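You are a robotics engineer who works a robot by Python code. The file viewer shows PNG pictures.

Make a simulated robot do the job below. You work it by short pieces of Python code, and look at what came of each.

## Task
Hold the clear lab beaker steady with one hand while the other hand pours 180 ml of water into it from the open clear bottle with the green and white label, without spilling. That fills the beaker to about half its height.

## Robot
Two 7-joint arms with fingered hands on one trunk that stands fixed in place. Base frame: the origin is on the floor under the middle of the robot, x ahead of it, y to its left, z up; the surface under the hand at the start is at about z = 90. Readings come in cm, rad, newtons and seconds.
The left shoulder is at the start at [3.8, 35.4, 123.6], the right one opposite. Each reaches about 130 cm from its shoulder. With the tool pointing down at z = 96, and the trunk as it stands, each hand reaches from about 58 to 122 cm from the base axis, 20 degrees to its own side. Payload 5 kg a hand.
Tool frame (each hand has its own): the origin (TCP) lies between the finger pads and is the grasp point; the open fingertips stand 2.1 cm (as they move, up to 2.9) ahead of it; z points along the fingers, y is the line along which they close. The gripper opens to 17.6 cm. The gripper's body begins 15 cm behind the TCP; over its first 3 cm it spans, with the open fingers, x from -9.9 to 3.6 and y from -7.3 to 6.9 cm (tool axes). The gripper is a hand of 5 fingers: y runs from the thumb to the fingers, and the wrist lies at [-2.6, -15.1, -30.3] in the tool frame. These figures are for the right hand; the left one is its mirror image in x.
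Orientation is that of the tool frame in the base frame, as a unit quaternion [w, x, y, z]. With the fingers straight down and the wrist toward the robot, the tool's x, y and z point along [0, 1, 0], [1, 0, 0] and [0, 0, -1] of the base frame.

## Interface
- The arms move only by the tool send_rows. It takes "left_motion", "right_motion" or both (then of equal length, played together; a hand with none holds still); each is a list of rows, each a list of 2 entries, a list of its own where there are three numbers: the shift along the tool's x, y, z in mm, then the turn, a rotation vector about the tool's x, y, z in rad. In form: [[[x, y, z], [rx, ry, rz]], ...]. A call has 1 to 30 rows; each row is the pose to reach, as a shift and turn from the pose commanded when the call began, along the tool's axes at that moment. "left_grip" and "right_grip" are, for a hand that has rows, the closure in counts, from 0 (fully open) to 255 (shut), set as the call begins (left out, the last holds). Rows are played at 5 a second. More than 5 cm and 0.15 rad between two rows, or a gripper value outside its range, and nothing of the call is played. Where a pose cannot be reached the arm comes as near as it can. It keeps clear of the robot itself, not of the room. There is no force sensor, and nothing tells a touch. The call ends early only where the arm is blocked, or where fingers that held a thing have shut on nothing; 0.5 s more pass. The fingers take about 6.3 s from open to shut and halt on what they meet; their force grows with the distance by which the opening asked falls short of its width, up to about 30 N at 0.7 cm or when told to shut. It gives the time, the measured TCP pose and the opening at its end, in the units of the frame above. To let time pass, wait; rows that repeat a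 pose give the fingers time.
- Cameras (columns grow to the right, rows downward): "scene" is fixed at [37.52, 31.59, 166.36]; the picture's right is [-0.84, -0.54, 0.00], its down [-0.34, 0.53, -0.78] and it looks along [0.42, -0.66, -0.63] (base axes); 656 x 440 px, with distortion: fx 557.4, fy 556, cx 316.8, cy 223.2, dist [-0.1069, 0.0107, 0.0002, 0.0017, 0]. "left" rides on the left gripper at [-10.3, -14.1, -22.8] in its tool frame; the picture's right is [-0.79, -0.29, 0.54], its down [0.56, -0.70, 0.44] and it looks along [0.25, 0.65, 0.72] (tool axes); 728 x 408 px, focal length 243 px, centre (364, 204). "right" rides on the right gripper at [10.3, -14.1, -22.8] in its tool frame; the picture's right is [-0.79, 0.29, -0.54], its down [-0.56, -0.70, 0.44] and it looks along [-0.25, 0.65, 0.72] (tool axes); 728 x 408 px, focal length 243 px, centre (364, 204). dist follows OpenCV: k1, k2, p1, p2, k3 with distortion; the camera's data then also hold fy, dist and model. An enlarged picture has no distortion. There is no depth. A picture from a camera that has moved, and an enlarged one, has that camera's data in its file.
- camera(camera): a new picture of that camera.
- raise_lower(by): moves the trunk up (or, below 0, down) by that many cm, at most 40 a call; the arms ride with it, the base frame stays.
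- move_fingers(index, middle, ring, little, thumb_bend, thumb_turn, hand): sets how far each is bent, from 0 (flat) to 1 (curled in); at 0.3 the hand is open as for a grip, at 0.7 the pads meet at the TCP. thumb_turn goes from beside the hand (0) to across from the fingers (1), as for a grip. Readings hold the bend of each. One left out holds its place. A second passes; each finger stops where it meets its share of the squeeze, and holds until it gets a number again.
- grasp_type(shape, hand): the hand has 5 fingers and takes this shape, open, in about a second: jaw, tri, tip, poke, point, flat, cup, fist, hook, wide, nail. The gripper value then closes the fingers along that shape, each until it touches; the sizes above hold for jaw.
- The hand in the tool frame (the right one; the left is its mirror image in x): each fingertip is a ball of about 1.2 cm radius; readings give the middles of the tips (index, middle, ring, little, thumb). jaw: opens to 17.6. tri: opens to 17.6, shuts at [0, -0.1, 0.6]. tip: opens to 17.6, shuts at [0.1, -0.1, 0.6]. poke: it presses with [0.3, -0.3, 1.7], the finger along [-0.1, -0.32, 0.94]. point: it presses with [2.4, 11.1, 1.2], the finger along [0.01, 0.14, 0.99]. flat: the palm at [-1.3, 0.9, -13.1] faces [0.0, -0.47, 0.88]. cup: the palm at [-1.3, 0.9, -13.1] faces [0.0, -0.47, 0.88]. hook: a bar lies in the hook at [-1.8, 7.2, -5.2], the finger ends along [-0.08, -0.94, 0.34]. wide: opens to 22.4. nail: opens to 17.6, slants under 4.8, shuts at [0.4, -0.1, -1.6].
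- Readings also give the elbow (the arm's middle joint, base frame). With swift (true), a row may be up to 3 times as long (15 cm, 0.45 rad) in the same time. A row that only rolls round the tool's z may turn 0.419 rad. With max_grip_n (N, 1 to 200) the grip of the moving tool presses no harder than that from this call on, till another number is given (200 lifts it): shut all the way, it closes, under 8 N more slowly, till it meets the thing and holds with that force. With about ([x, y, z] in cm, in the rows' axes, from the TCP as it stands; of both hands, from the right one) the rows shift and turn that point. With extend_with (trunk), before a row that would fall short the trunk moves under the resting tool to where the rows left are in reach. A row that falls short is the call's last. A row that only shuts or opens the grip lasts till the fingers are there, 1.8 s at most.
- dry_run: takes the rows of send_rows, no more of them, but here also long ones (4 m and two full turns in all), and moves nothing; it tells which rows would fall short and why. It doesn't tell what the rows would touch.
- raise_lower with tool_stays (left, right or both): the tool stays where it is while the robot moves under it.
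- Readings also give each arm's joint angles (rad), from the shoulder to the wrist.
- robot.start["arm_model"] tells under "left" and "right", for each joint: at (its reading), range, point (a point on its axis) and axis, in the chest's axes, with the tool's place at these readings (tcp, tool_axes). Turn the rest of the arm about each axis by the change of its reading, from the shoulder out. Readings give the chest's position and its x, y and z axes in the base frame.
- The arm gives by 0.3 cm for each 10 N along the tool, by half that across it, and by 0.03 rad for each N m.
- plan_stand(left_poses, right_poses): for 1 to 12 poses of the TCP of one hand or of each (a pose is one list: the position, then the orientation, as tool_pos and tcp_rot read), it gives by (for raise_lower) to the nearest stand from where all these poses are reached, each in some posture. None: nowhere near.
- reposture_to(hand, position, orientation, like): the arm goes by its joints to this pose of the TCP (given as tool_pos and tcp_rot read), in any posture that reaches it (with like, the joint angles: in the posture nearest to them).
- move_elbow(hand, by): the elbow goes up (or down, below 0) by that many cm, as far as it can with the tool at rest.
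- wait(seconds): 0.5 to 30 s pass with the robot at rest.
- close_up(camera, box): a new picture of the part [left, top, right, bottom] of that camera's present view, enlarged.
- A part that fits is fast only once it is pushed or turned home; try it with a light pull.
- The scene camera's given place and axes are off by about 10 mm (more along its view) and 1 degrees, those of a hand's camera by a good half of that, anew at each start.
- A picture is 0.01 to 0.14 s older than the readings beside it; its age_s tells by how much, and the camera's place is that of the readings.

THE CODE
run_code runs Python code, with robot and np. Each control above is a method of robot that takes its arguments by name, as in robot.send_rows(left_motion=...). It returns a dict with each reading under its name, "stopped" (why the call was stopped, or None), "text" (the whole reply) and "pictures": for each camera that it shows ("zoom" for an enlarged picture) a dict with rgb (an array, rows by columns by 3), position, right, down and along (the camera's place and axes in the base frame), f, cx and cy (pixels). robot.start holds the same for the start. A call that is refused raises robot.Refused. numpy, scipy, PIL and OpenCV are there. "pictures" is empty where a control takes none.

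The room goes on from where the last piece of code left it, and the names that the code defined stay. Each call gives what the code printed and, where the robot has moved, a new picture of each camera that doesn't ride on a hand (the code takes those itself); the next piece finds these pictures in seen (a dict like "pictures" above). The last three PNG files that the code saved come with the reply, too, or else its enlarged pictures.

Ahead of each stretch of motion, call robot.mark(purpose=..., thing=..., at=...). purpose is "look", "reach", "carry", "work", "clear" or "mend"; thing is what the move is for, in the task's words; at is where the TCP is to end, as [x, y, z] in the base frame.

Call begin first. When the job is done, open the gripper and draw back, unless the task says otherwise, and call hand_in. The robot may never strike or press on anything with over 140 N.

Request:
begin()

```text
The code runs in /workdir/runs/start0.
time: 0.0
left_tool_pos: [87.58, 11.89, 123.87]
left_tcp_rot: [0.0, 0.707, 0.708, 0.0]
left_gripper_width: 17.56
left_shape: jaw
left_bend: [0.3, 0.3, 0.3, 0.3, 0.3, 0.97]
left_fingertips: [[-1.11, 9.95, 0.57], [1.89, 9.98, 0.66], [4.9, 10.17, -0.08], [7.49, 9.73, -3.24], [-0.06, -10.2, 0.4]]
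left_joint angles: [1.497, 0.101, -0.585, 1.459, 0.52, -2.044, 0.644]
left_elbow: [53.79, 38.65, 119.51]
right_tool_pos: [69.76, -46.47, 120.79]
right_tcp_rot: [0.0, 0.708, 0.707, -0.001]
right_gripper_width: 17.54
right_shape: jaw
right_bend: [0.3, 0.3, 0.3, 0.3, 0.3, 0.97]
right_fingertips: [[1.07, 9.97, 0.59], [-1.89, 9.97, 0.69], [-4.79, 10.06, 0.01], [-7.46, 9.78, -3.26], [0.01, -10.06, 0.37]]
right_joint angles: [1.314, 0.888, -0.44, 2.005, 1.131, -2.009, 0.679]
right_elbow: [35.86, -73.11, 116.48]
trunk travel left (down, up): [-39.5, 40.6]
chest position: [3.64, -0.06, 123.62]
chest axes: [[0.9962, 0.0004, -0.0873], [-0.0004, 1.0, 0.0], [0.0873, 0.0, 0.9962]]
at 0 s; pictures: scene
```

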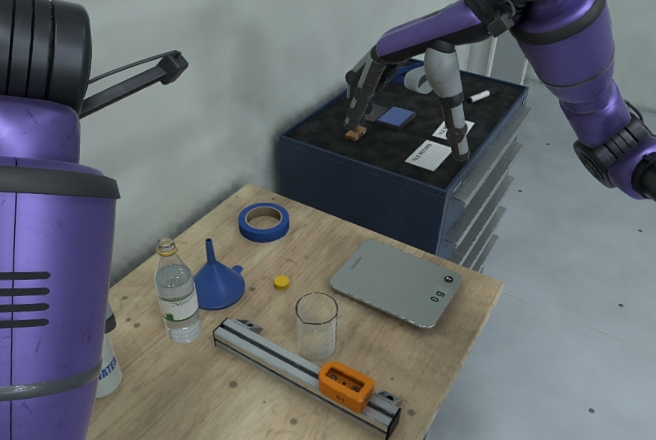

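```python
from PIL import Image
import json
print(robot.start.keys())
print(robot.start['arm_model'])
pics={}
for c in ['scene','left','right']:
    r=robot.camera(camera=c)
    p=r['pictures'][c]; pics[c]=p
    print(c,{k:v for k,v in p.items() if k!='rgb'})
    Image.fromarray(p['rgb']).resize((p['rgb'].shape[1]*2,p['rgb'].shape[0]*2),Image.LANCZOS).save(c+'.png')
```

```text
dict_keys(['stopped', 'text', 'time', 'left_tool_pos', 'left_tcp_rot', 'left_gripper_width', 'left_shape', 'left_bend', 'left_fingertips', 'left_joint angles', 'left_elbow', 'right_tool_pos', 'right_tcp_rot', 'right_gripper_width', 'right_shape', 'right_bend', 'right_fingertips', 'right_joint angles', 'right_elbow', 'trunk travel left (down, up)', 'chest position', 'chest axes', 'pictures', 'arm_model'])
{'left': {'at': [1.49784, 0.10088, -0.58434, 1.45962, 0.51941, -2.0443, 0.6442], 'range': [[-1.15192, 2.96706], [-0.40143, 2.56563], [-2.56563, 2.56563], [0.03491, 2.51327], [-2.86234, 2.86234], [-2.00713, 2.00713], [-3.00197, 3.00197]], 'point': [[0.2, 26.84, -0.07], [0.2, 35.42, -0.07], [15.08, 36.92, -0.93], [50.16, 38.43, 0.09], [56.9, 31.14, 11.6], [63.59, 14.39, 37.22], [67.33, 14.4, 33.19]], 'axis': [[0.0, -1.0, 0.0], [0.0583, 0.0, 0.9983], [-0.9932, -0.1007, 0.058], [0.0517, -0.8298, -0.5556], [-0.2136, 0.5343, -0.8178], [-0.4393, -0.8003, -0.4081], [-0.6792, -0.0015, 0.734]], 'slides': [False, False, False, False, False, False, False], 'tcp': [81.64, 11.81, 8.63], 'tool_axes': [[-0.0018, 1.0, 0.0003], [0.9949, 0.0018, 0.1007], [0.1007, 0.0005, -0.9949]]}, 'right': {'at': [1.31476, 0.88785, -0.44052, 2.00608, 1.13115, -2.0087, 0.67981], 'range': [[-1.15192, 2.96706], [-0.40143, 2.56563], [-2.56563, 2.56563], [0.03491, 2.51327], [-2.86234, 2.86234], [-2.00713, 2.00713], [-3.00197, 3.00197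]], 'point': [[0.2, -26.83, -0.06], [0.2, -35.41, -0.06], [9.38, -47.03, -2.32], [32.76, -73.15, -4.66], [39.02, -66.89, 7.7], [46.19, -49.0, 32.4], [49.93, -49.01, 28.36]], 'axis': [[0.0, -1.0, 0.0], [-0.2391, 0.0, -0.971], [0.6127, -0.7757, -0.1509], [-0.5793, -0.5708, 0.5819], [0.229, 0.5711, 0.7883], [0.4613, -0.7768, 0.4288], [0.6792, -0.0018, -0.734]], 'slides': [False, False, False, False, False, False, False], 'tcp': [64.24, -46.44, 3.8], 'tool_axes': [[0.0001, 1.0, -0.0024], [0.9949, 0.0001, 0.1007], [0.1007, -0.0024, -0.9949]]}}
scene {'position': array([ 37.52,  31.59, 166.36]), 'right': array([-0.8403, -0.5421,  0.    ]), 'down': array([-0.3391,  0.5257, -0.7802]), 'along': array([ 0.4229, -0.6556, -0.6256]), 'f': 557.4, 'cx': 316.8, 'cy': 223.2, 'fy': 556.0, 'dist': array([-0.1069,  0.0107,  0.0002,  0.0017,  0.    ]), 'model': 'radial', 'age_s': 0.082}
left {'position': array([ 73.64,   1.46, 146.67]), 'right': array([-0.2864, -0.7917, -0.5396]), 'down': array([-0.7038,  0.556 , -0.4421]), 'along': array([ 0.65  ,  0.2532, -0.7165]), 'f': 242.6, 'cx': 364.0, 'cy': 204.0, 'age_s': 0.032}
right {'position': array([ 55.62, -36.1 , 143.54]), 'right': array([ 0.2875, -0.7909,  0.5403]), 'down': array([-0.7036, -0.5571, -0.4411]), 'along': array([ 0.6498, -0.2533, -0.7166]), 'f': 242.6, 'cx': 364.0, 'cy': 204.0, 'age_s': 0.02}
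at 0 s; pictures: scene.png, left.png, right.png
```

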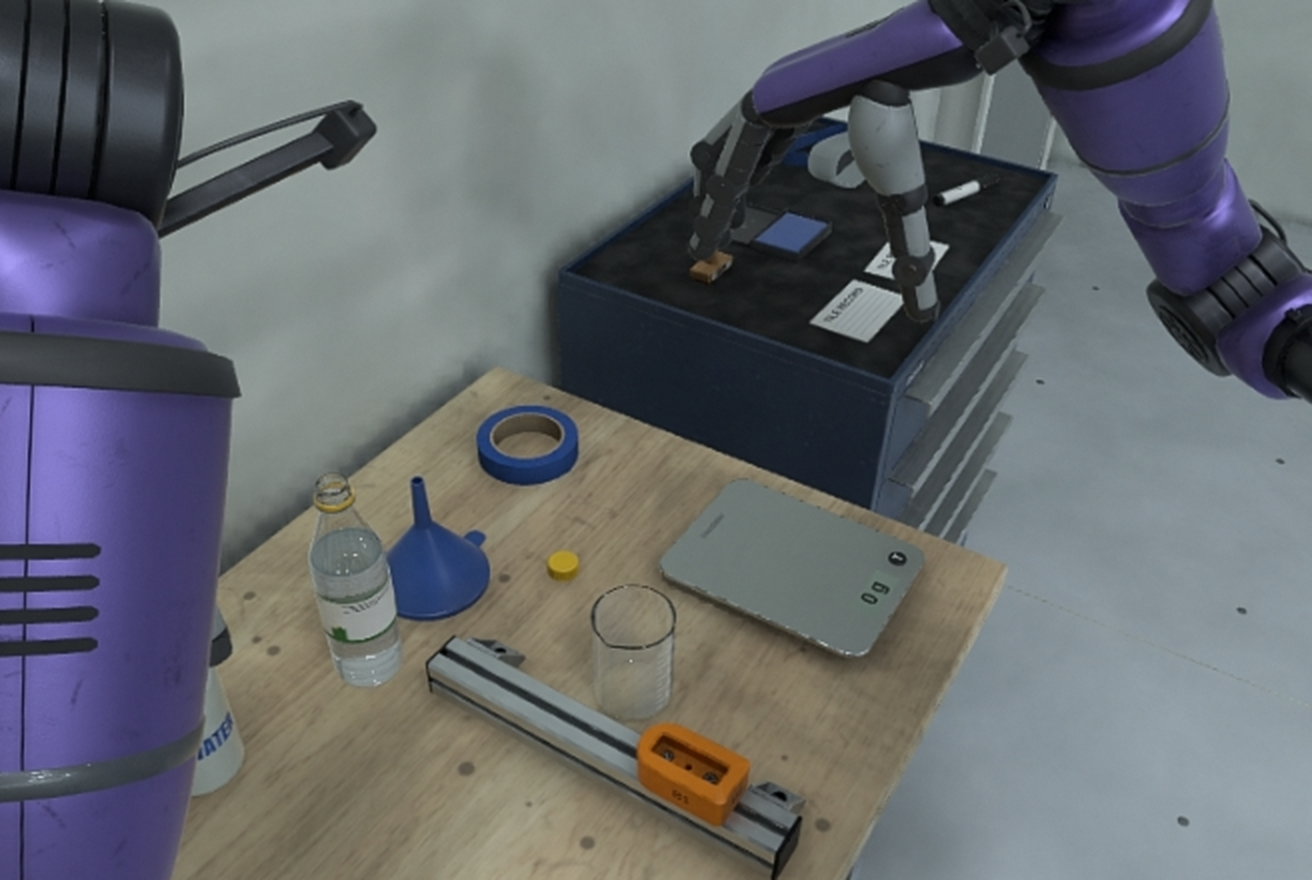

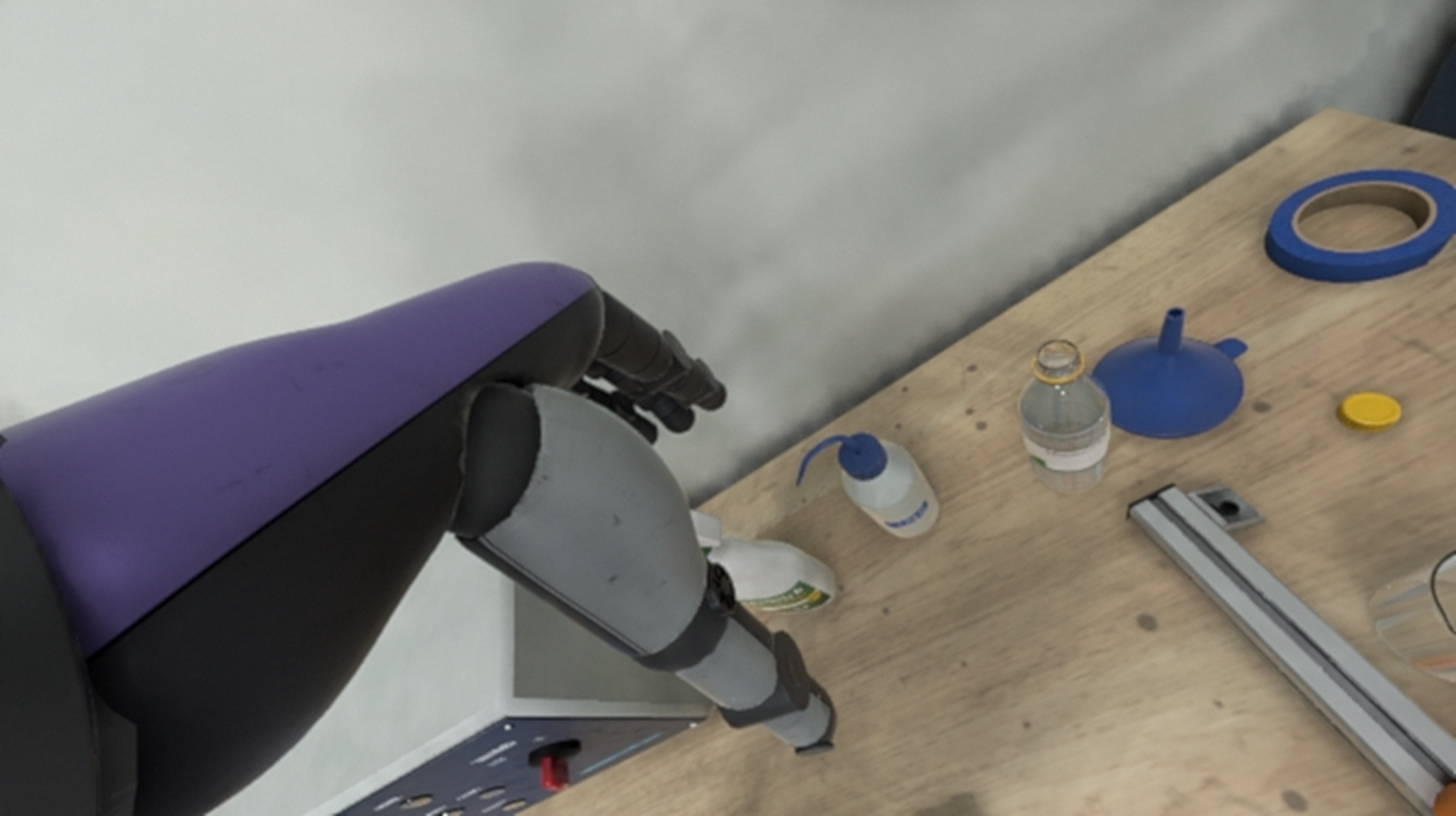

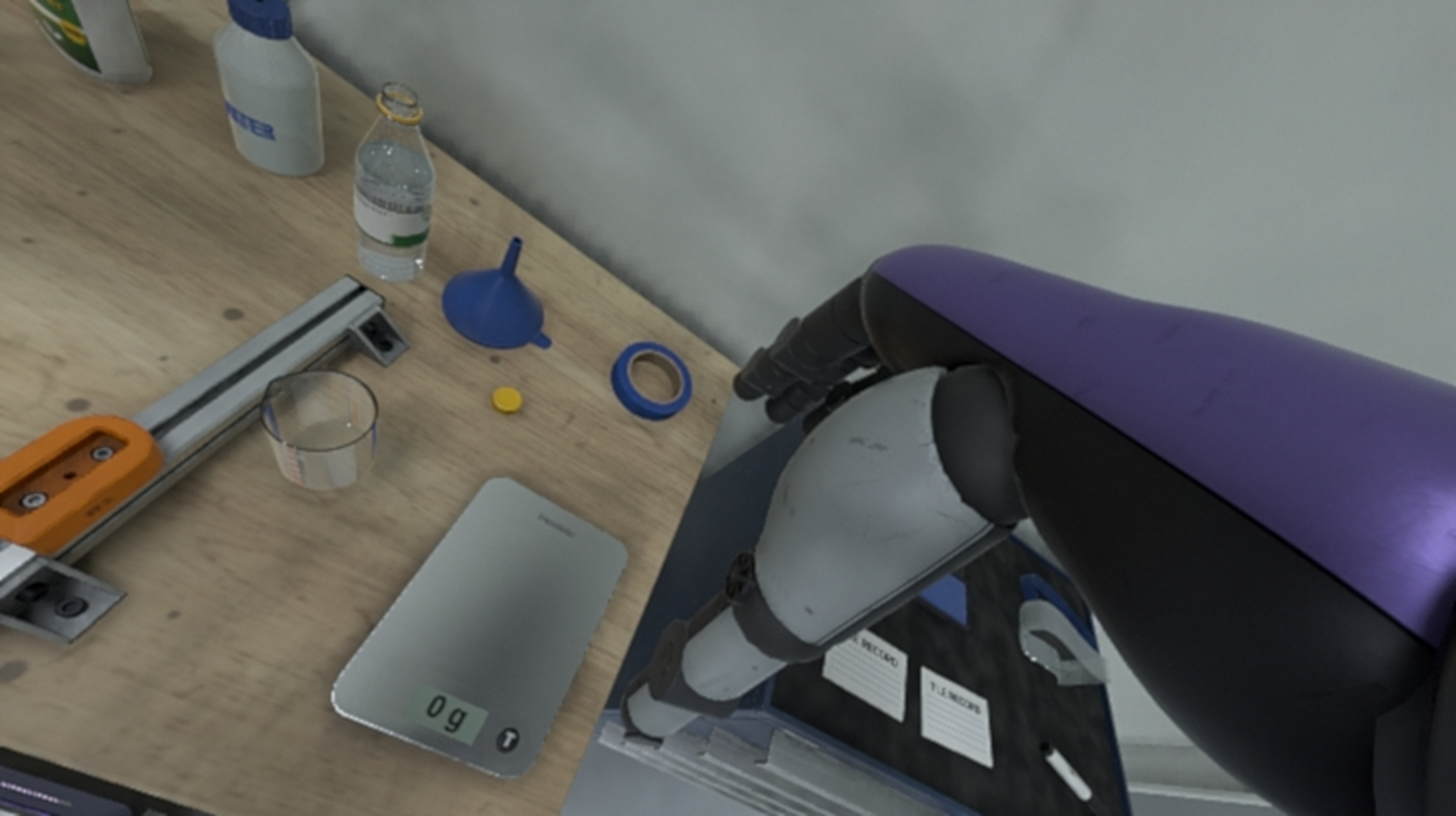

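```python
import cv2
def zoom(c,box,name=None):
    r=robot.close_up(camera=c,box=box)
    p=r['pictures']['zoom']
    if name: Image.fromarray(p['rgb']).save(name+'.png')
    return p
zs_bk=zoom('scene',[272,280,362,370],'a')
zs_bt=zoom('scene',[118,230,238,350],'b')
zr_bk=zoom('right',[118,172,202,256],'c')
for p in (zs_bk,zs_bt,zr_bk): print(p['rgb'].shape,{k:v for k,v in p.items() if k!='rgb'})
```

```text
(444, 656, 3) {'position': array([ 37.52,  31.59, 166.36]), 'right': array([-0.8403, -0.5421,  0.    ]), 'down': array([-0.3391,  0.5257, -0.7802]), 'along': array([ 0.4229, -0.6556, -0.6256]), 'f': 2705.3, 'cx': 327.5, 'cy': -276.8, 'age_s': 0.082}
(444, 656, 3) {'position': array([ 37.52,  31.59, 166.36]), 'right': array([-0.8403, -0.5421,  0.    ]), 'down': array([-0.3391,  0.5257, -0.7802]), 'along': array([ 0.4229, -0.6556, -0.6256]), 'f': 2012.4, 'cx': 837.5, 'cy': -24.9, 'age_s': 0.082}
(408, 728, 3) {'position': array([ 55.62, -36.1 , 143.54]), 'right': array([ 0.2875, -0.7909,  0.5403]), 'down': array([-0.7036, -0.5571, -0.4411]), 'along': array([ 0.6498, -0.2533, -0.7166]), 'f': 1178.2, 'cx': 1354.9, 'cy': 155.4, 'age_s': 0.02}
at 0 s; pictures: a.png, b.png, c.png
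```

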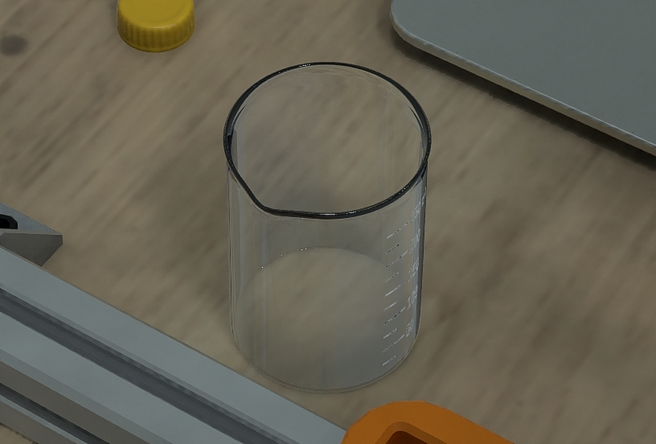

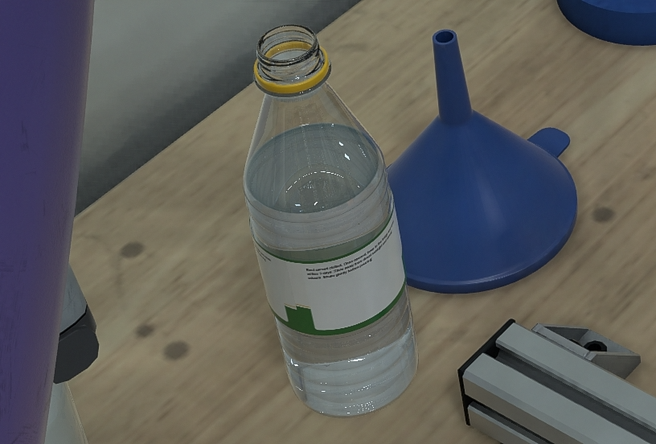

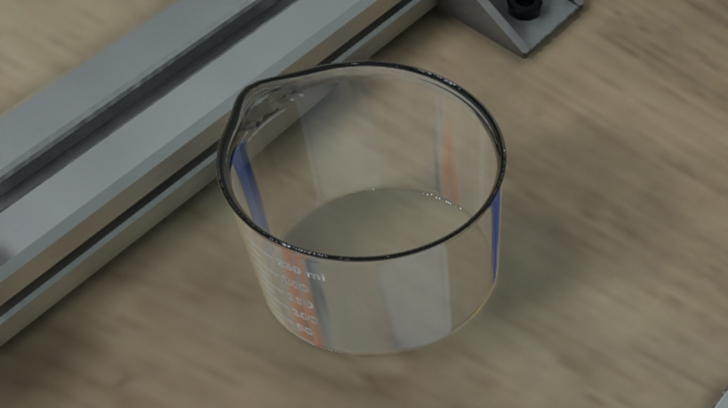

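```python
zr_bt=zoom('right',[145,35,255,145],'a')
zl_bt=zoom('left',[490,162,580,252],'b')
zl_o=zoom('left',[330,200,490,320],'c')
for p in (zr_bt,zl_bt,zl_o): print(p['rgb'].shape,{k:v for k,v in p.items() if k!='rgb'})
```

```text
(408, 728, 3) {'position': array([ 55.62, -36.1 , 143.54]), 'right': array([ 0.2875, -0.7909,  0.5403]), 'down': array([-0.7036, -0.5571, -0.4411]), 'along': array([ 0.6498, -0.2533, -0.7166]), 'f': 899.7, 'cx': 972.3, 'cy': 626.8, 'age_s': 0.02}
(408, 728, 3) {'position': array([ 73.64,   1.46, 146.67]), 'right': array([-0.2864, -0.7917, -0.5396]), 'down': array([-0.7038,  0.556 , -0.4421]), 'along': array([ 0.65  ,  0.2532, -0.7165]), 'f': 1099.6, 'cx': -411.2, 'cy': 190.4, 'age_s': 0.032}
(408, 728, 3) {'position': array([ 73.64,   1.46, 146.67]), 'right': array([-0.2864, -0.7917, -0.5396]), 'down': array([-0.7038,  0.556 , -0.4421]), 'along': array([ 0.65  ,  0.2532, -0.7165]), 'f': 824.7, 'cx': 207.6, 'cy': 13.6, 'age_s': 0.032}
at 0 s; pictures: a.png, b.png, c.png
```

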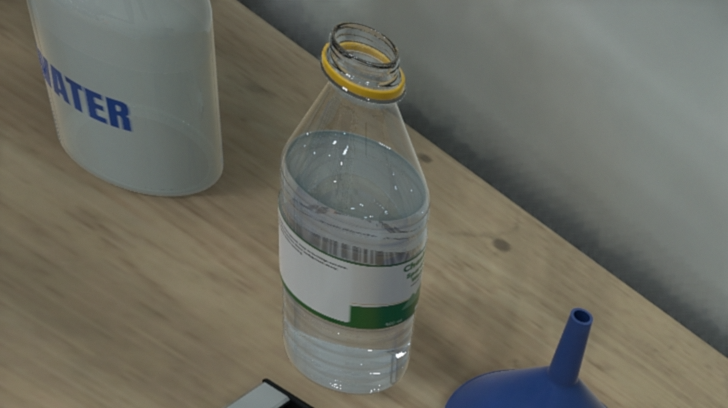

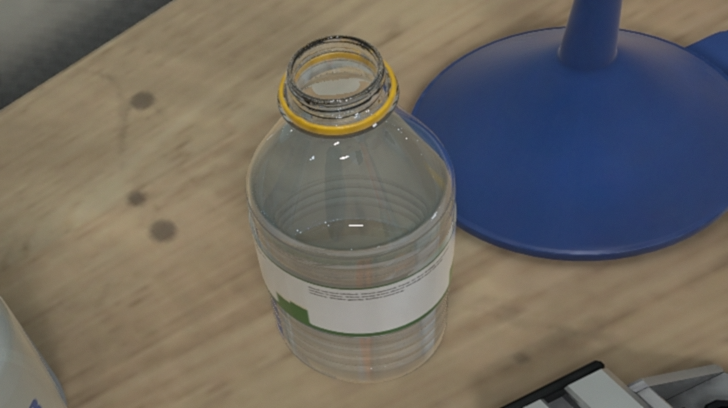

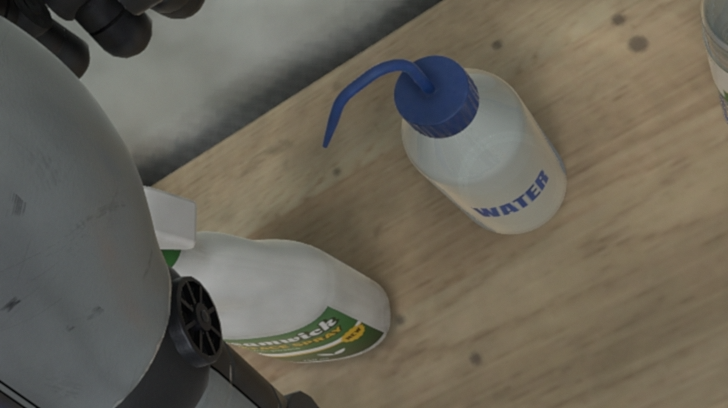

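```python
from scipy.spatial.transform import Rotation as Rot
from scipy.optimize import least_squares
np.set_printoptions(precision=3,suppress=True,linewidth=160)
def camR(p):
    M=np.array([p['right'],p['down'],p['along']]).T
    u,s,vt=np.linalg.svd(M); return u@vt
def ray(p,u,v):
    if 'dist' in p:
        K=np.array([[p['f'],0,p['cx']],[0,p['fy'],p['cy']],[0,0,1]])
        x,y=cv2.undistortPoints(np.array([[[u,v]]],float),K,np.array(p['dist']))[0,0]
    else: x,y=(u-p['cx'])/p['f'],(v-p['cy'])/p['f']
    d=camR(p)@np.array([x,y,1.]); return np.array(p['position'],float),d/np.linalg.norm(d)
def proj(p,X):
    X=np.atleast_2d(X).astype(float); q=(X-p['position'])@camR(p)
    x,y=q[:,0]/q[:,2],q[:,1]/q[:,2]
    if 'dist' in p:
        k1,k2,p1,p2,k3=p['dist']; r2=x*x+y*y; s=1+k1*r2+k2*r2**2
        x,y=x*s+2*p1*x*y+p2*(r2+2*x*x),y*s+p1*(r2+2*y*y)+2*p2*x*y
    return np.c_[x*p['f']+p['cx'],y*p.get('fy',p['f'])+p['cy']]
def onz(p,u,v,z):
    o,d=ray(p,u,v); return o+d*(z-o[2])/d[2]
def tri(*obs):
    A=np.zeros((3,3));b=np.zeros(3);rs=[ray(*o) for o in obs]
    for o,d in rs:
        M=np.eye(3)-np.outer(d,d);A+=M;b+=M@o
    X=np.linalg.solve(A,b)
    return X,[round(float(np.linalg.norm(np.cross(X-o,d))),2) for o,d in rs]
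S,L,Rr=pics['scene'],pics['left'],pics['right']
print('mouth',tri((zs_bt,288,45),(zr_bt,365,45),(zl_bt,335,70)))
print('funnel tip',tri((zs_bt,444.5,37),(zr_bt,582,316),(L,588,156)))
print('cap',tri((S,281.5,280.5),(L,685.5,204),(Rr,253.5,199.5)))
print('knot',tri((S,233,384),(L,573.5,311),(Rr,116.5,157)))
print('knot2',tri((S,293.5,421.5),(L,647.5,400.5),(Rr,39,202.5)))
print('corner',tri((S,249,183.5),(L,665,54),))
print('beaker rim',tri((zs_bk,327,139),(zr_bk,362,161)))
print('beaker bot',tri((zs_bk,325,318),(zr_bk,380,270)))
```

```text
mouth (array([ 92.104, -10.219, 111.133]), [0.36, 0.39, 0.23])
funnel tip (array([ 94.66 , -21.535, 102.275]), [0.38, 0.48, 0.38])
cap (array([ 84.654, -29.481,  90.789]), [0.36, 0.48, 0.35])
knot (array([77.756, -6.072, 90.014]), [0.24, 0.33, 0.19])
knot2 (array([65.537, -5.814, 90.038]), [0.32, 0.36, 0.17])
corner (array([109.879, -51.364,  91.424]), [0.35, 0.35])
beaker rim (array([ 71.064, -20.456,  98.837]), [0.05, 0.05])
beaker bot (array([ 71.136, -20.507,  89.381]), [0.09, 0.09])
at 0 s; pictures: none, as the robot has not moved
```

```python
def tiles(c,x0,y0,x1,y1,w,h):
    out=[]
    for y in np.arange(y0,y1,h*0.9):
        for x in np.arange(x0,x1,w*0.9):
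            W,H=(656,440) if c=='scene' else (728,408)
            xx=int(min(x,W-w));yy=int(min(y,H-h))
            out.append(zoom(c,[xx,yy,xx+w,yy+h]))
    return out
T={'scene':tiles('scene',80,170,520,440,210,140),'left':tiles('left',330,40,728,408,214,120),'right':tiles('right',0,0,390,408,214,120)}
def ortho(ts,z=90,xr=(45,120),yr=(-58,25),s=12,fix=None):
    xs=xr[1]-np.arange(int((xr[1]-xr[0])*s))/s; ys=yr[1]-np.arange(int((yr[1]-yr[0])*s))/s
    Y,X=np.meshgrid(ys,xs); P=np.c_[X.ravel(),Y.ravel(),np.full(X.size,z)]
    out=np.zeros(X.shape+(3,),np.uint8)
    for p in ts:
        if fix: p=fix(p)
        uv=proj(p,P).reshape(X.shape+(2,)).astype(np.float32)
        im=cv2.remap(p['rgb'],uv[...,0],uv[...,1],cv2.INTER_LINEAR)
        h,w=p['rgb'].shape[:2]; m=(uv[...,0]>1)&(uv[...,0]<w-2)&(uv[...,1]>1)&(uv[...,1]<h-2)
        out[m]=im[m]
    return out
def grid(im,xr=(45,120),yr=(-58,25),s=12):
    im=im.copy()
    for x in range(50,xr[1],10):
        v=int((xr[1]-x)*s); cv2.line(im,(0,v),(im.shape[1],v),(255,255,0),1); cv2.putText(im,str(x),(2,v-2),0,.5,(255,0,0),1)
    for y in range(-50,yr[1],10):
        u=int((yr[1]-y)*s); cv2.line(im,(u,0),(u,im.shape[0]),(255,255,0),1); cv2.putText(im,str(y),(u+2,12),0,.5,(255,0,0),1)
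    return im
O={c:ortho(T[c]) for c in T}
for c,n in zip(O,'abc'): Image.fromarray(grid(O[c])).save(n+'.png')
```

```text
at 0 s; pictures: a.png, b.png, c.png
```

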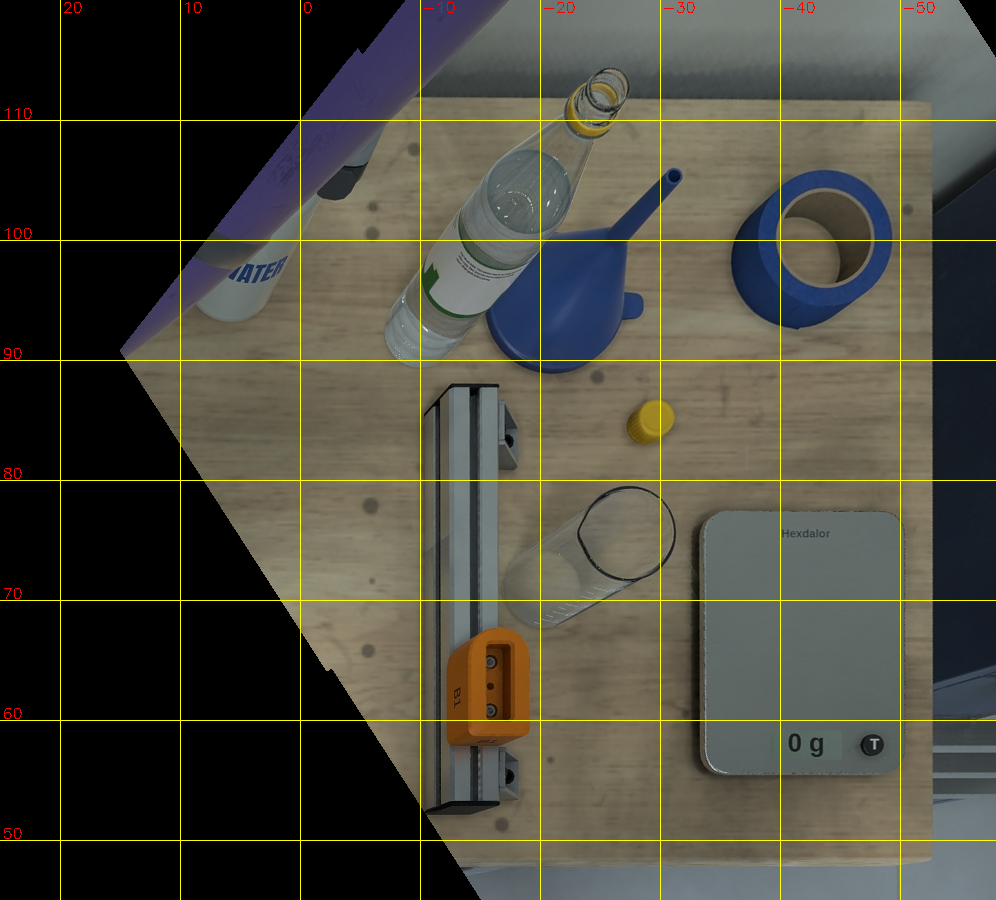

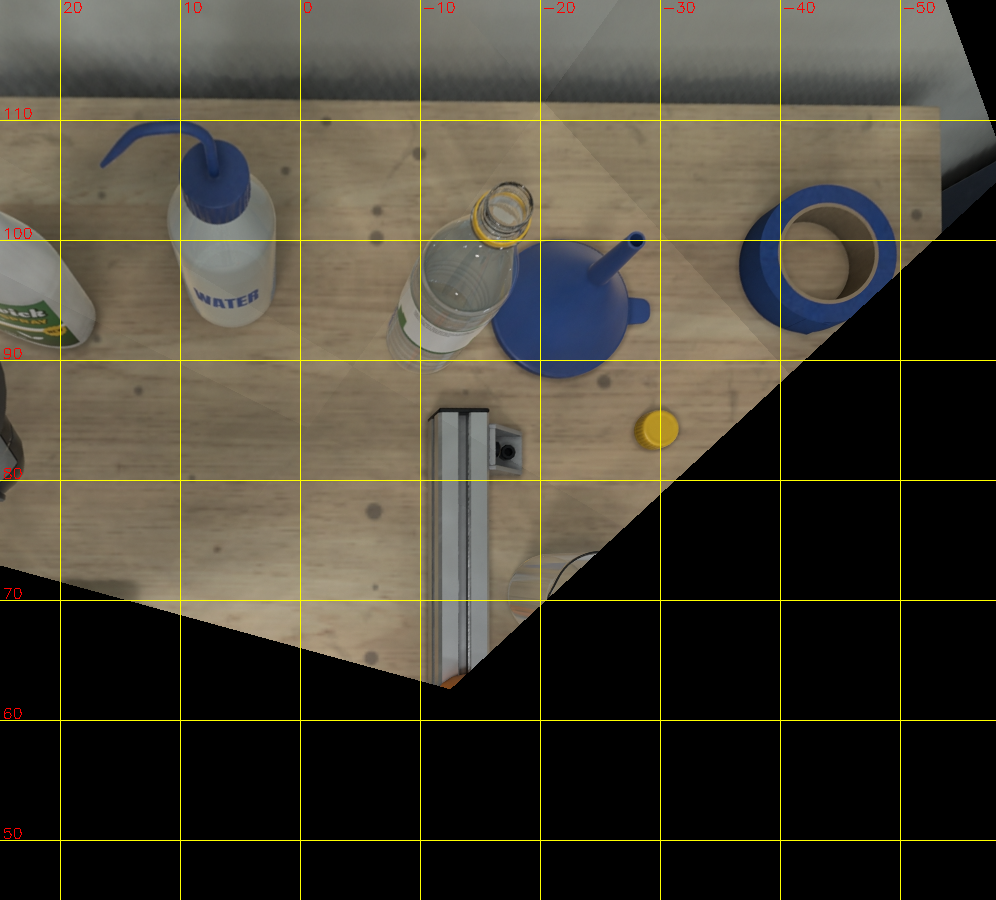

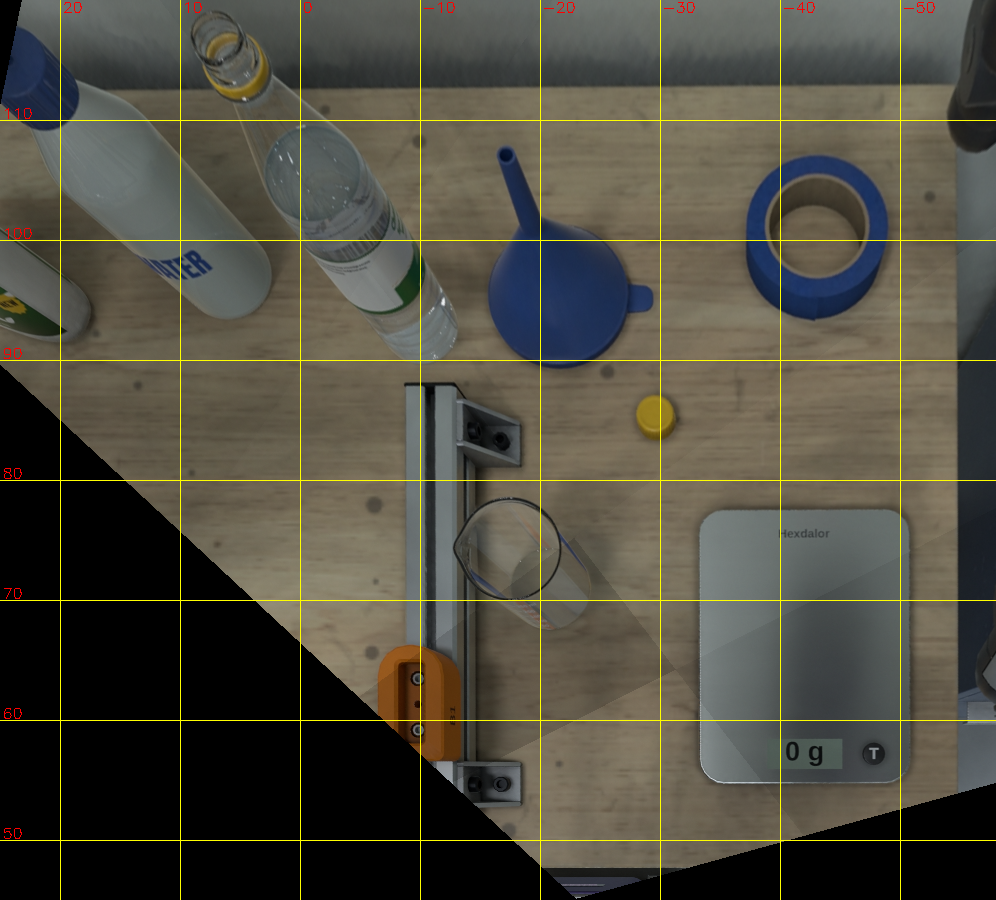

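```python
def o2w(u,v,z=90): return np.array([120-v/12,25-u/12,z])
corr=[((414,149),(419,153),(419,141),1),((372,233.5),(376.5,238),None,1),((373,206),(377,211),None,1),((597,377),(604,382),(607,371.5),1),
((370.5,505.5),(374,511),(374.5,504.5),1),((368,650.5),(371,658),(372,653),1),((372,581),(375,587),(375.5,581.5),1),((908,209.5),(916.5,215),(929.5,197),1),
((550.5,760),None,(559,764),1),(None,(326,121),(325,109.5),1),(None,(138.5,391),(137.5,385),1),(None,(217,549.5),(217.5,544),1),
((674.5,176),(636,240),(506,155),0),((608,88),(510,202),(217,36),0),((874,744.5),None,(873.5,753.5),0),((491,661.5),None,(417.5,678),0),((491,710.5),None,(417.5,730),0)]
cams=['scene','left','right']
def refine(im,u,v,r=9):
    g=cv2.GaussianBlur(im.astype(np.float32).mean(2),(0,0),1.2)
    for _ in range(3):
        ui,vi=int(round(u)),int(round(v)); w=g[vi-r:vi+r+1,ui-r:ui+r+1]
        th=(w.min()+np.percentile(w,85))/2; m=np.clip(th-w,0,None); yy,xx=np.mgrid[-r:r+1,-r:r+1]
        u,v=ui+(m*xx).sum()/m.sum(),vi+(m*yy).sum()/m.sum()
    return u,v
obs=[]
for i,c in enumerate(corr):
    for j in range(3):
        if c[j] is None: continue
        u,v=c[j]
        if c[3]:
            u2,v2=refine(O[cams[j]],u,v)
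            if np.hypot(u2-u,v2-v)<2: u,v=u2,v2
        p=pics[cams[j]]; q=(o2w(u,v)-p['position'])@camR(p); obs.append((i,j,q/np.linalg.norm(q)))
def res(x):
    r=[]
    for j in range(3):
        s=1 if j==0 else .6
        r+=list(x[j*6:j*6+3]/(0.7*s))+list(x[j*6+3:j*6+6]/(0.012*s))
    zt=x[18]; r.append((zt-90)/0.5)
    P=x[19:].reshape(-1,3)
    for i,c in enumerate(corr):
        if c[3]: r.append((P[i,2]-zt)/0.01)
    for i,j,q in obs:
        p=pics[cams[j]]; R0=camR(p); Rc=R0@Rot.from_rotvec(x[j*6+3:j*6+6]).as_matrix()
        d=(P[i]-p['position']-R0@x[j*6:j*6+3])@Rc; d/=np.linalg.norm(d)
        r+=list((d-q)/0.0007)
    return np.array(r)
x0=np.r_[np.zeros(18),90,np.concatenate([o2w(*[a for a in c[:3] if a][0]) for c in corr])]
sol=least_squares(res,x0); X=sol.x
print(sol.cost,len(obs)); print(X[:18].reshape(3,6),X[18]); print(X[19:].reshape(-1,3))
cov=np.linalg.inv(sol.jac.T@sol.jac); print(np.sqrt(np.diag(cov))[18:25])
CAL={c:X[j*6:j*6+6].copy() for j,c in enumerate(cams)}
def fx(p,c):
    p=dict(p); R0=camR(p); Rc=R0@Rot.from_rotvec(CAL[c][3:]).as_matrix()
    p['position']=p['position']+R0@CAL[c][:3]; p['right'],p['down'],p['along']=Rc.T; return p
print('beaker rim',tri((fx(zs_bk,'scene'),327,139),(fx(zr_bk,'right'),362,161)))
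print('beaker bot',tri((fx(zs_bk,'scene'),325,318),(fx(zr_bk,'right'),380,270)))
```

```text
6.557178409916774 42
[[-0.355 -0.266 -0.663  0.008  0.008 -0.004]
 [ 0.053  0.256 -0.064  0.012  0.    -0.012]
 [ 0.036  0.19   0.494 -0.    -0.003  0.004]] 90.41203935549724
[[107.727 -10.399  90.412]
 [100.589  -6.824  90.412]
 [102.894  -6.886  90.412]
 [ 88.712 -25.808  90.412]
 [ 77.871  -6.628  90.412]
 [ 65.712  -6.405  90.412]
 [ 71.582  -6.725  90.412]
 [102.874 -52.259  90.412]
 [ 56.556 -21.788  90.412]
 [110.341  -2.618  90.412]
 [ 87.773  12.866  90.412]
 [ 74.68    6.339  90.412]
 [ 94.609 -21.966 102.776]
 [ 92.371 -10.706 111.366]
 [ 57.258 -47.184  92.463]
 [ 62.736 -13.077  96.244]
 [ 58.934 -13.068  96.244]]
[0.392 0.5   0.359 0.392 0.456 0.343 0.392]
beaker rim (array([ 70.836, -20.989,  99.752]), [0.07, 0.07])
beaker bot (array([ 70.851, -20.992,  90.498]), [0.05, 0.05])
at 0 s; pictures: none, as the robot has not moved
```

```python
ZT=90.4
BT=np.array([92.37,-10.71,ZT]); BK=np.array([70.84,-20.99,ZT])
def circ(c,r,n=90):
    a=np.linspace(0,2*np.pi,n); return c+np.c_[r*np.cos(a),r*np.sin(a),0*a]
def draw(p,curves,k=2,col=(255,0,0)):
    im=cv2.resize(p['rgb'],None,fx=k,fy=k,interpolation=cv2.INTER_CUBIC)
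    for c in curves:
        uv=(proj(p,c)+.5)*k-.5
        for u,v in uv: cv2.circle(im,(int(round(u)),int(round(v))),1,col,-1)
    return im
z1=fx(zoom('scene',[135,232,215,292]),'scene'); z2=fx(zoom('scene',[140,288,220,348]),'scene')
prof=[(0.3,2.7),(2,3.2),(6,3.2),(11,3.2),(14.5,3.2),(19.2,1.6),(21,1.25)]
cv=[circ(BT+[0,0,h],r,40) for h,r in prof]
Image.fromarray(draw(z1,cv)).save('a.png');Image.fromarray(draw(z2,cv)).save('b.png')
Image.fromarray(draw(fx(zs_bk,'scene'),[circ(BK,3.4,40),circ(BK+[0,0,9.35],3.5,40)])).save('c.png')
```

```text
at 0 s; pictures: a.png, b.png, c.png
```

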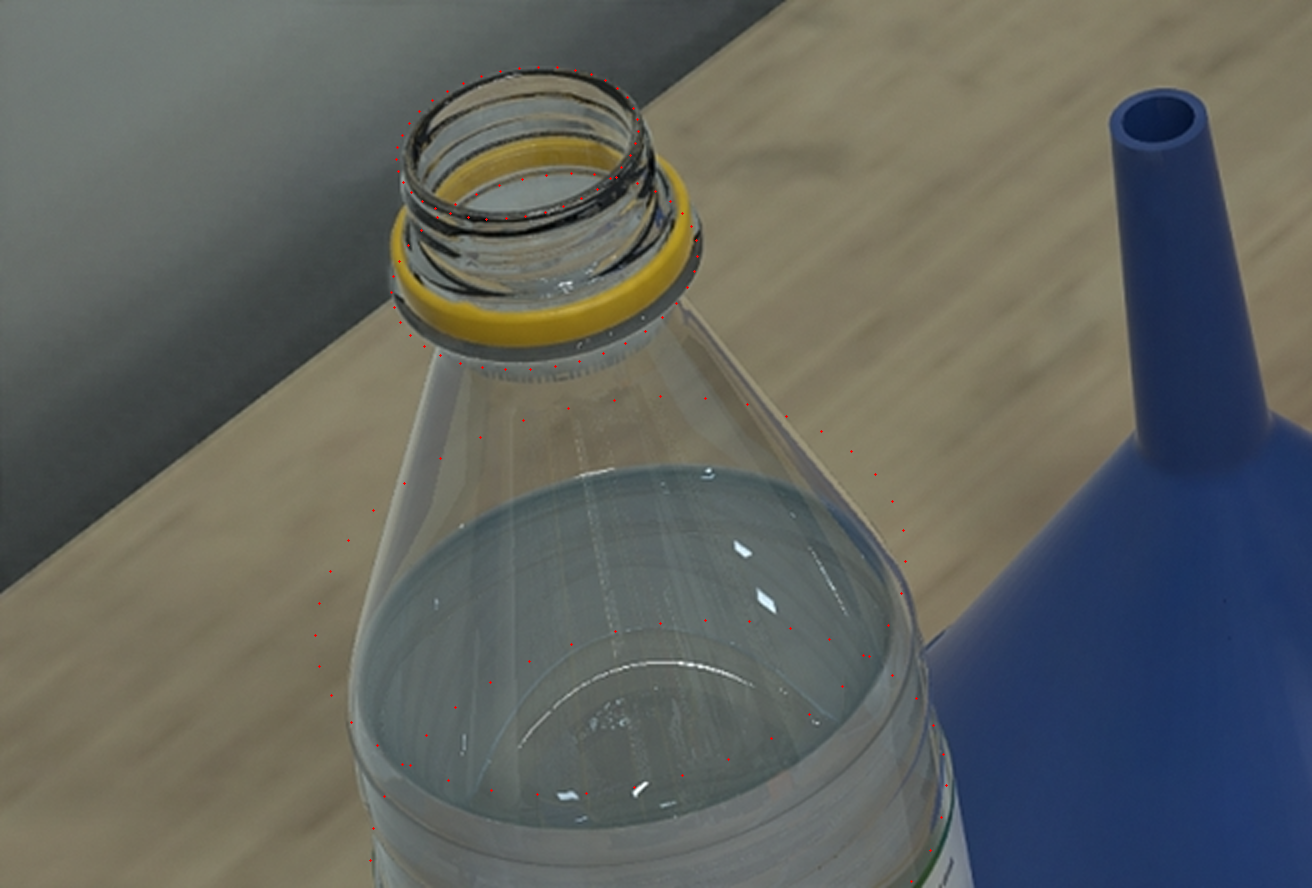

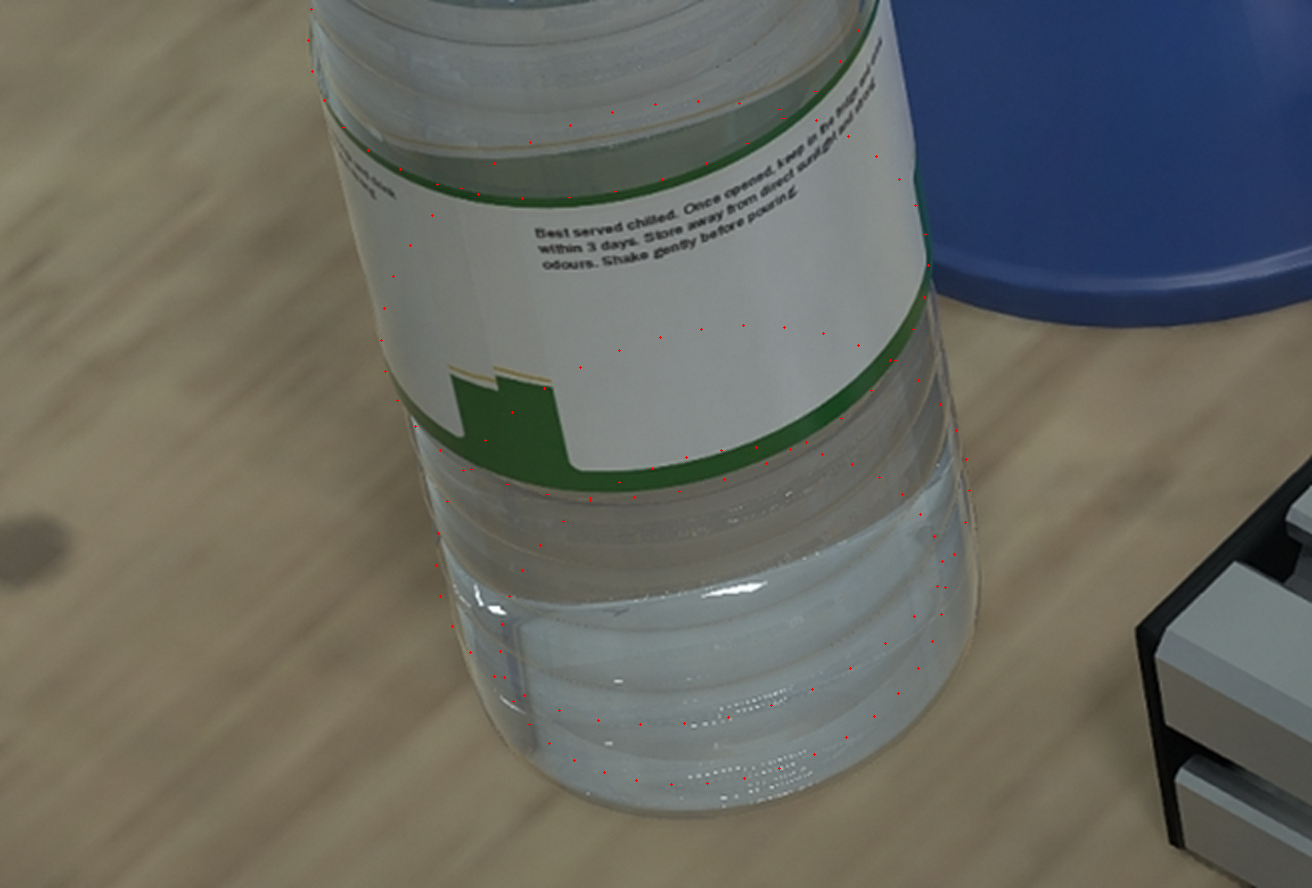

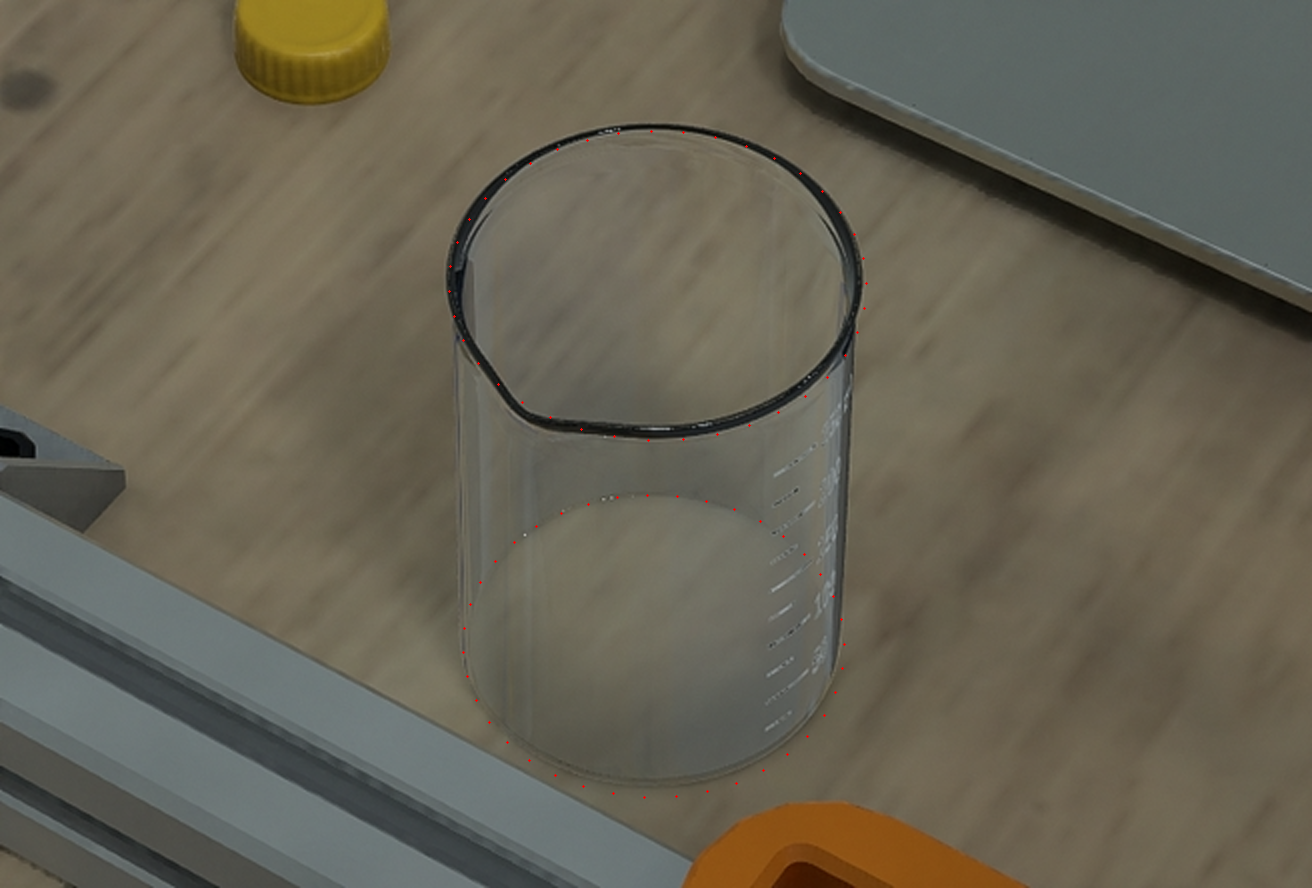

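```python
def q2R(q): return Rot.from_quat([q[1],q[2],q[3],q[0]]).as_matrix()
def R2q(R):
    q=Rot.from_matrix(R).as_quat(); return [float(q[3]),float(q[0]),float(q[1]),float(q[2])]
st=robot.start
pR=np.array(st['right_tool_pos']);RR=q2R(st['right_tcp_rot'])
zh=fx(zoom('scene',[320,0,590,180],'a'),'scene')
s=24
ys=16-np.arange(44*s)/s; zs=-34+np.arange(38*s)/s
Y,Z=np.meshgrid(ys,zs); P=np.c_[np.full(Y.size,1.2),Y.ravel(),Z.ravel()]@RR.T+pR
uv=proj(zh,P).reshape(Y.shape+(2,)).astype(np.float32)
im=cv2.remap(zh['rgb'],uv[...,0],uv[...,1],cv2.INTER_CUBIC)
im=(255*(im/255.)**0.6).astype(np.uint8)
for y in range(-25,16,5):
    u=int((16-y)*s);cv2.line(im,(u,0),(u,im.shape[0]),(255,255,0),1);cv2.putText(im,str(y),(u+2,12),0,.5,(255,0,0),1)
for z in range(-30,4,5):
    v=int((z+34)*s);cv2.line(im,(0,v),(im.shape[1],v),(255,255,0),1);cv2.putText(im,str(z),(2,v-2),0,.5,(255,0,0),1)
Image.fromarray(im).save('b.png')
zh2=fx(zoom('scene',[330,60,490,168]),'scene')
im=(255*(cv2.resize(zh2['rgb'],None,fx=2,fy=2,interpolation=cv2.INTER_CUBIC)/255.)**0.6).astype(np.uint8)
for t in st['right_fingertips']:
    w=RR@np.array(t)+pR; u,v=(proj(zh2,w)[0]+.5)*2-.5
    cv2.circle(im,(int(u),int(v)),int(2*1.2*zh2['f']/((w-zh2['position'])@zh2['along'])),(255,0,0),1)
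Image.fromarray(im).save('c.png')
```

```text
at 0 s; pictures: a.png, b.png, c.png
```

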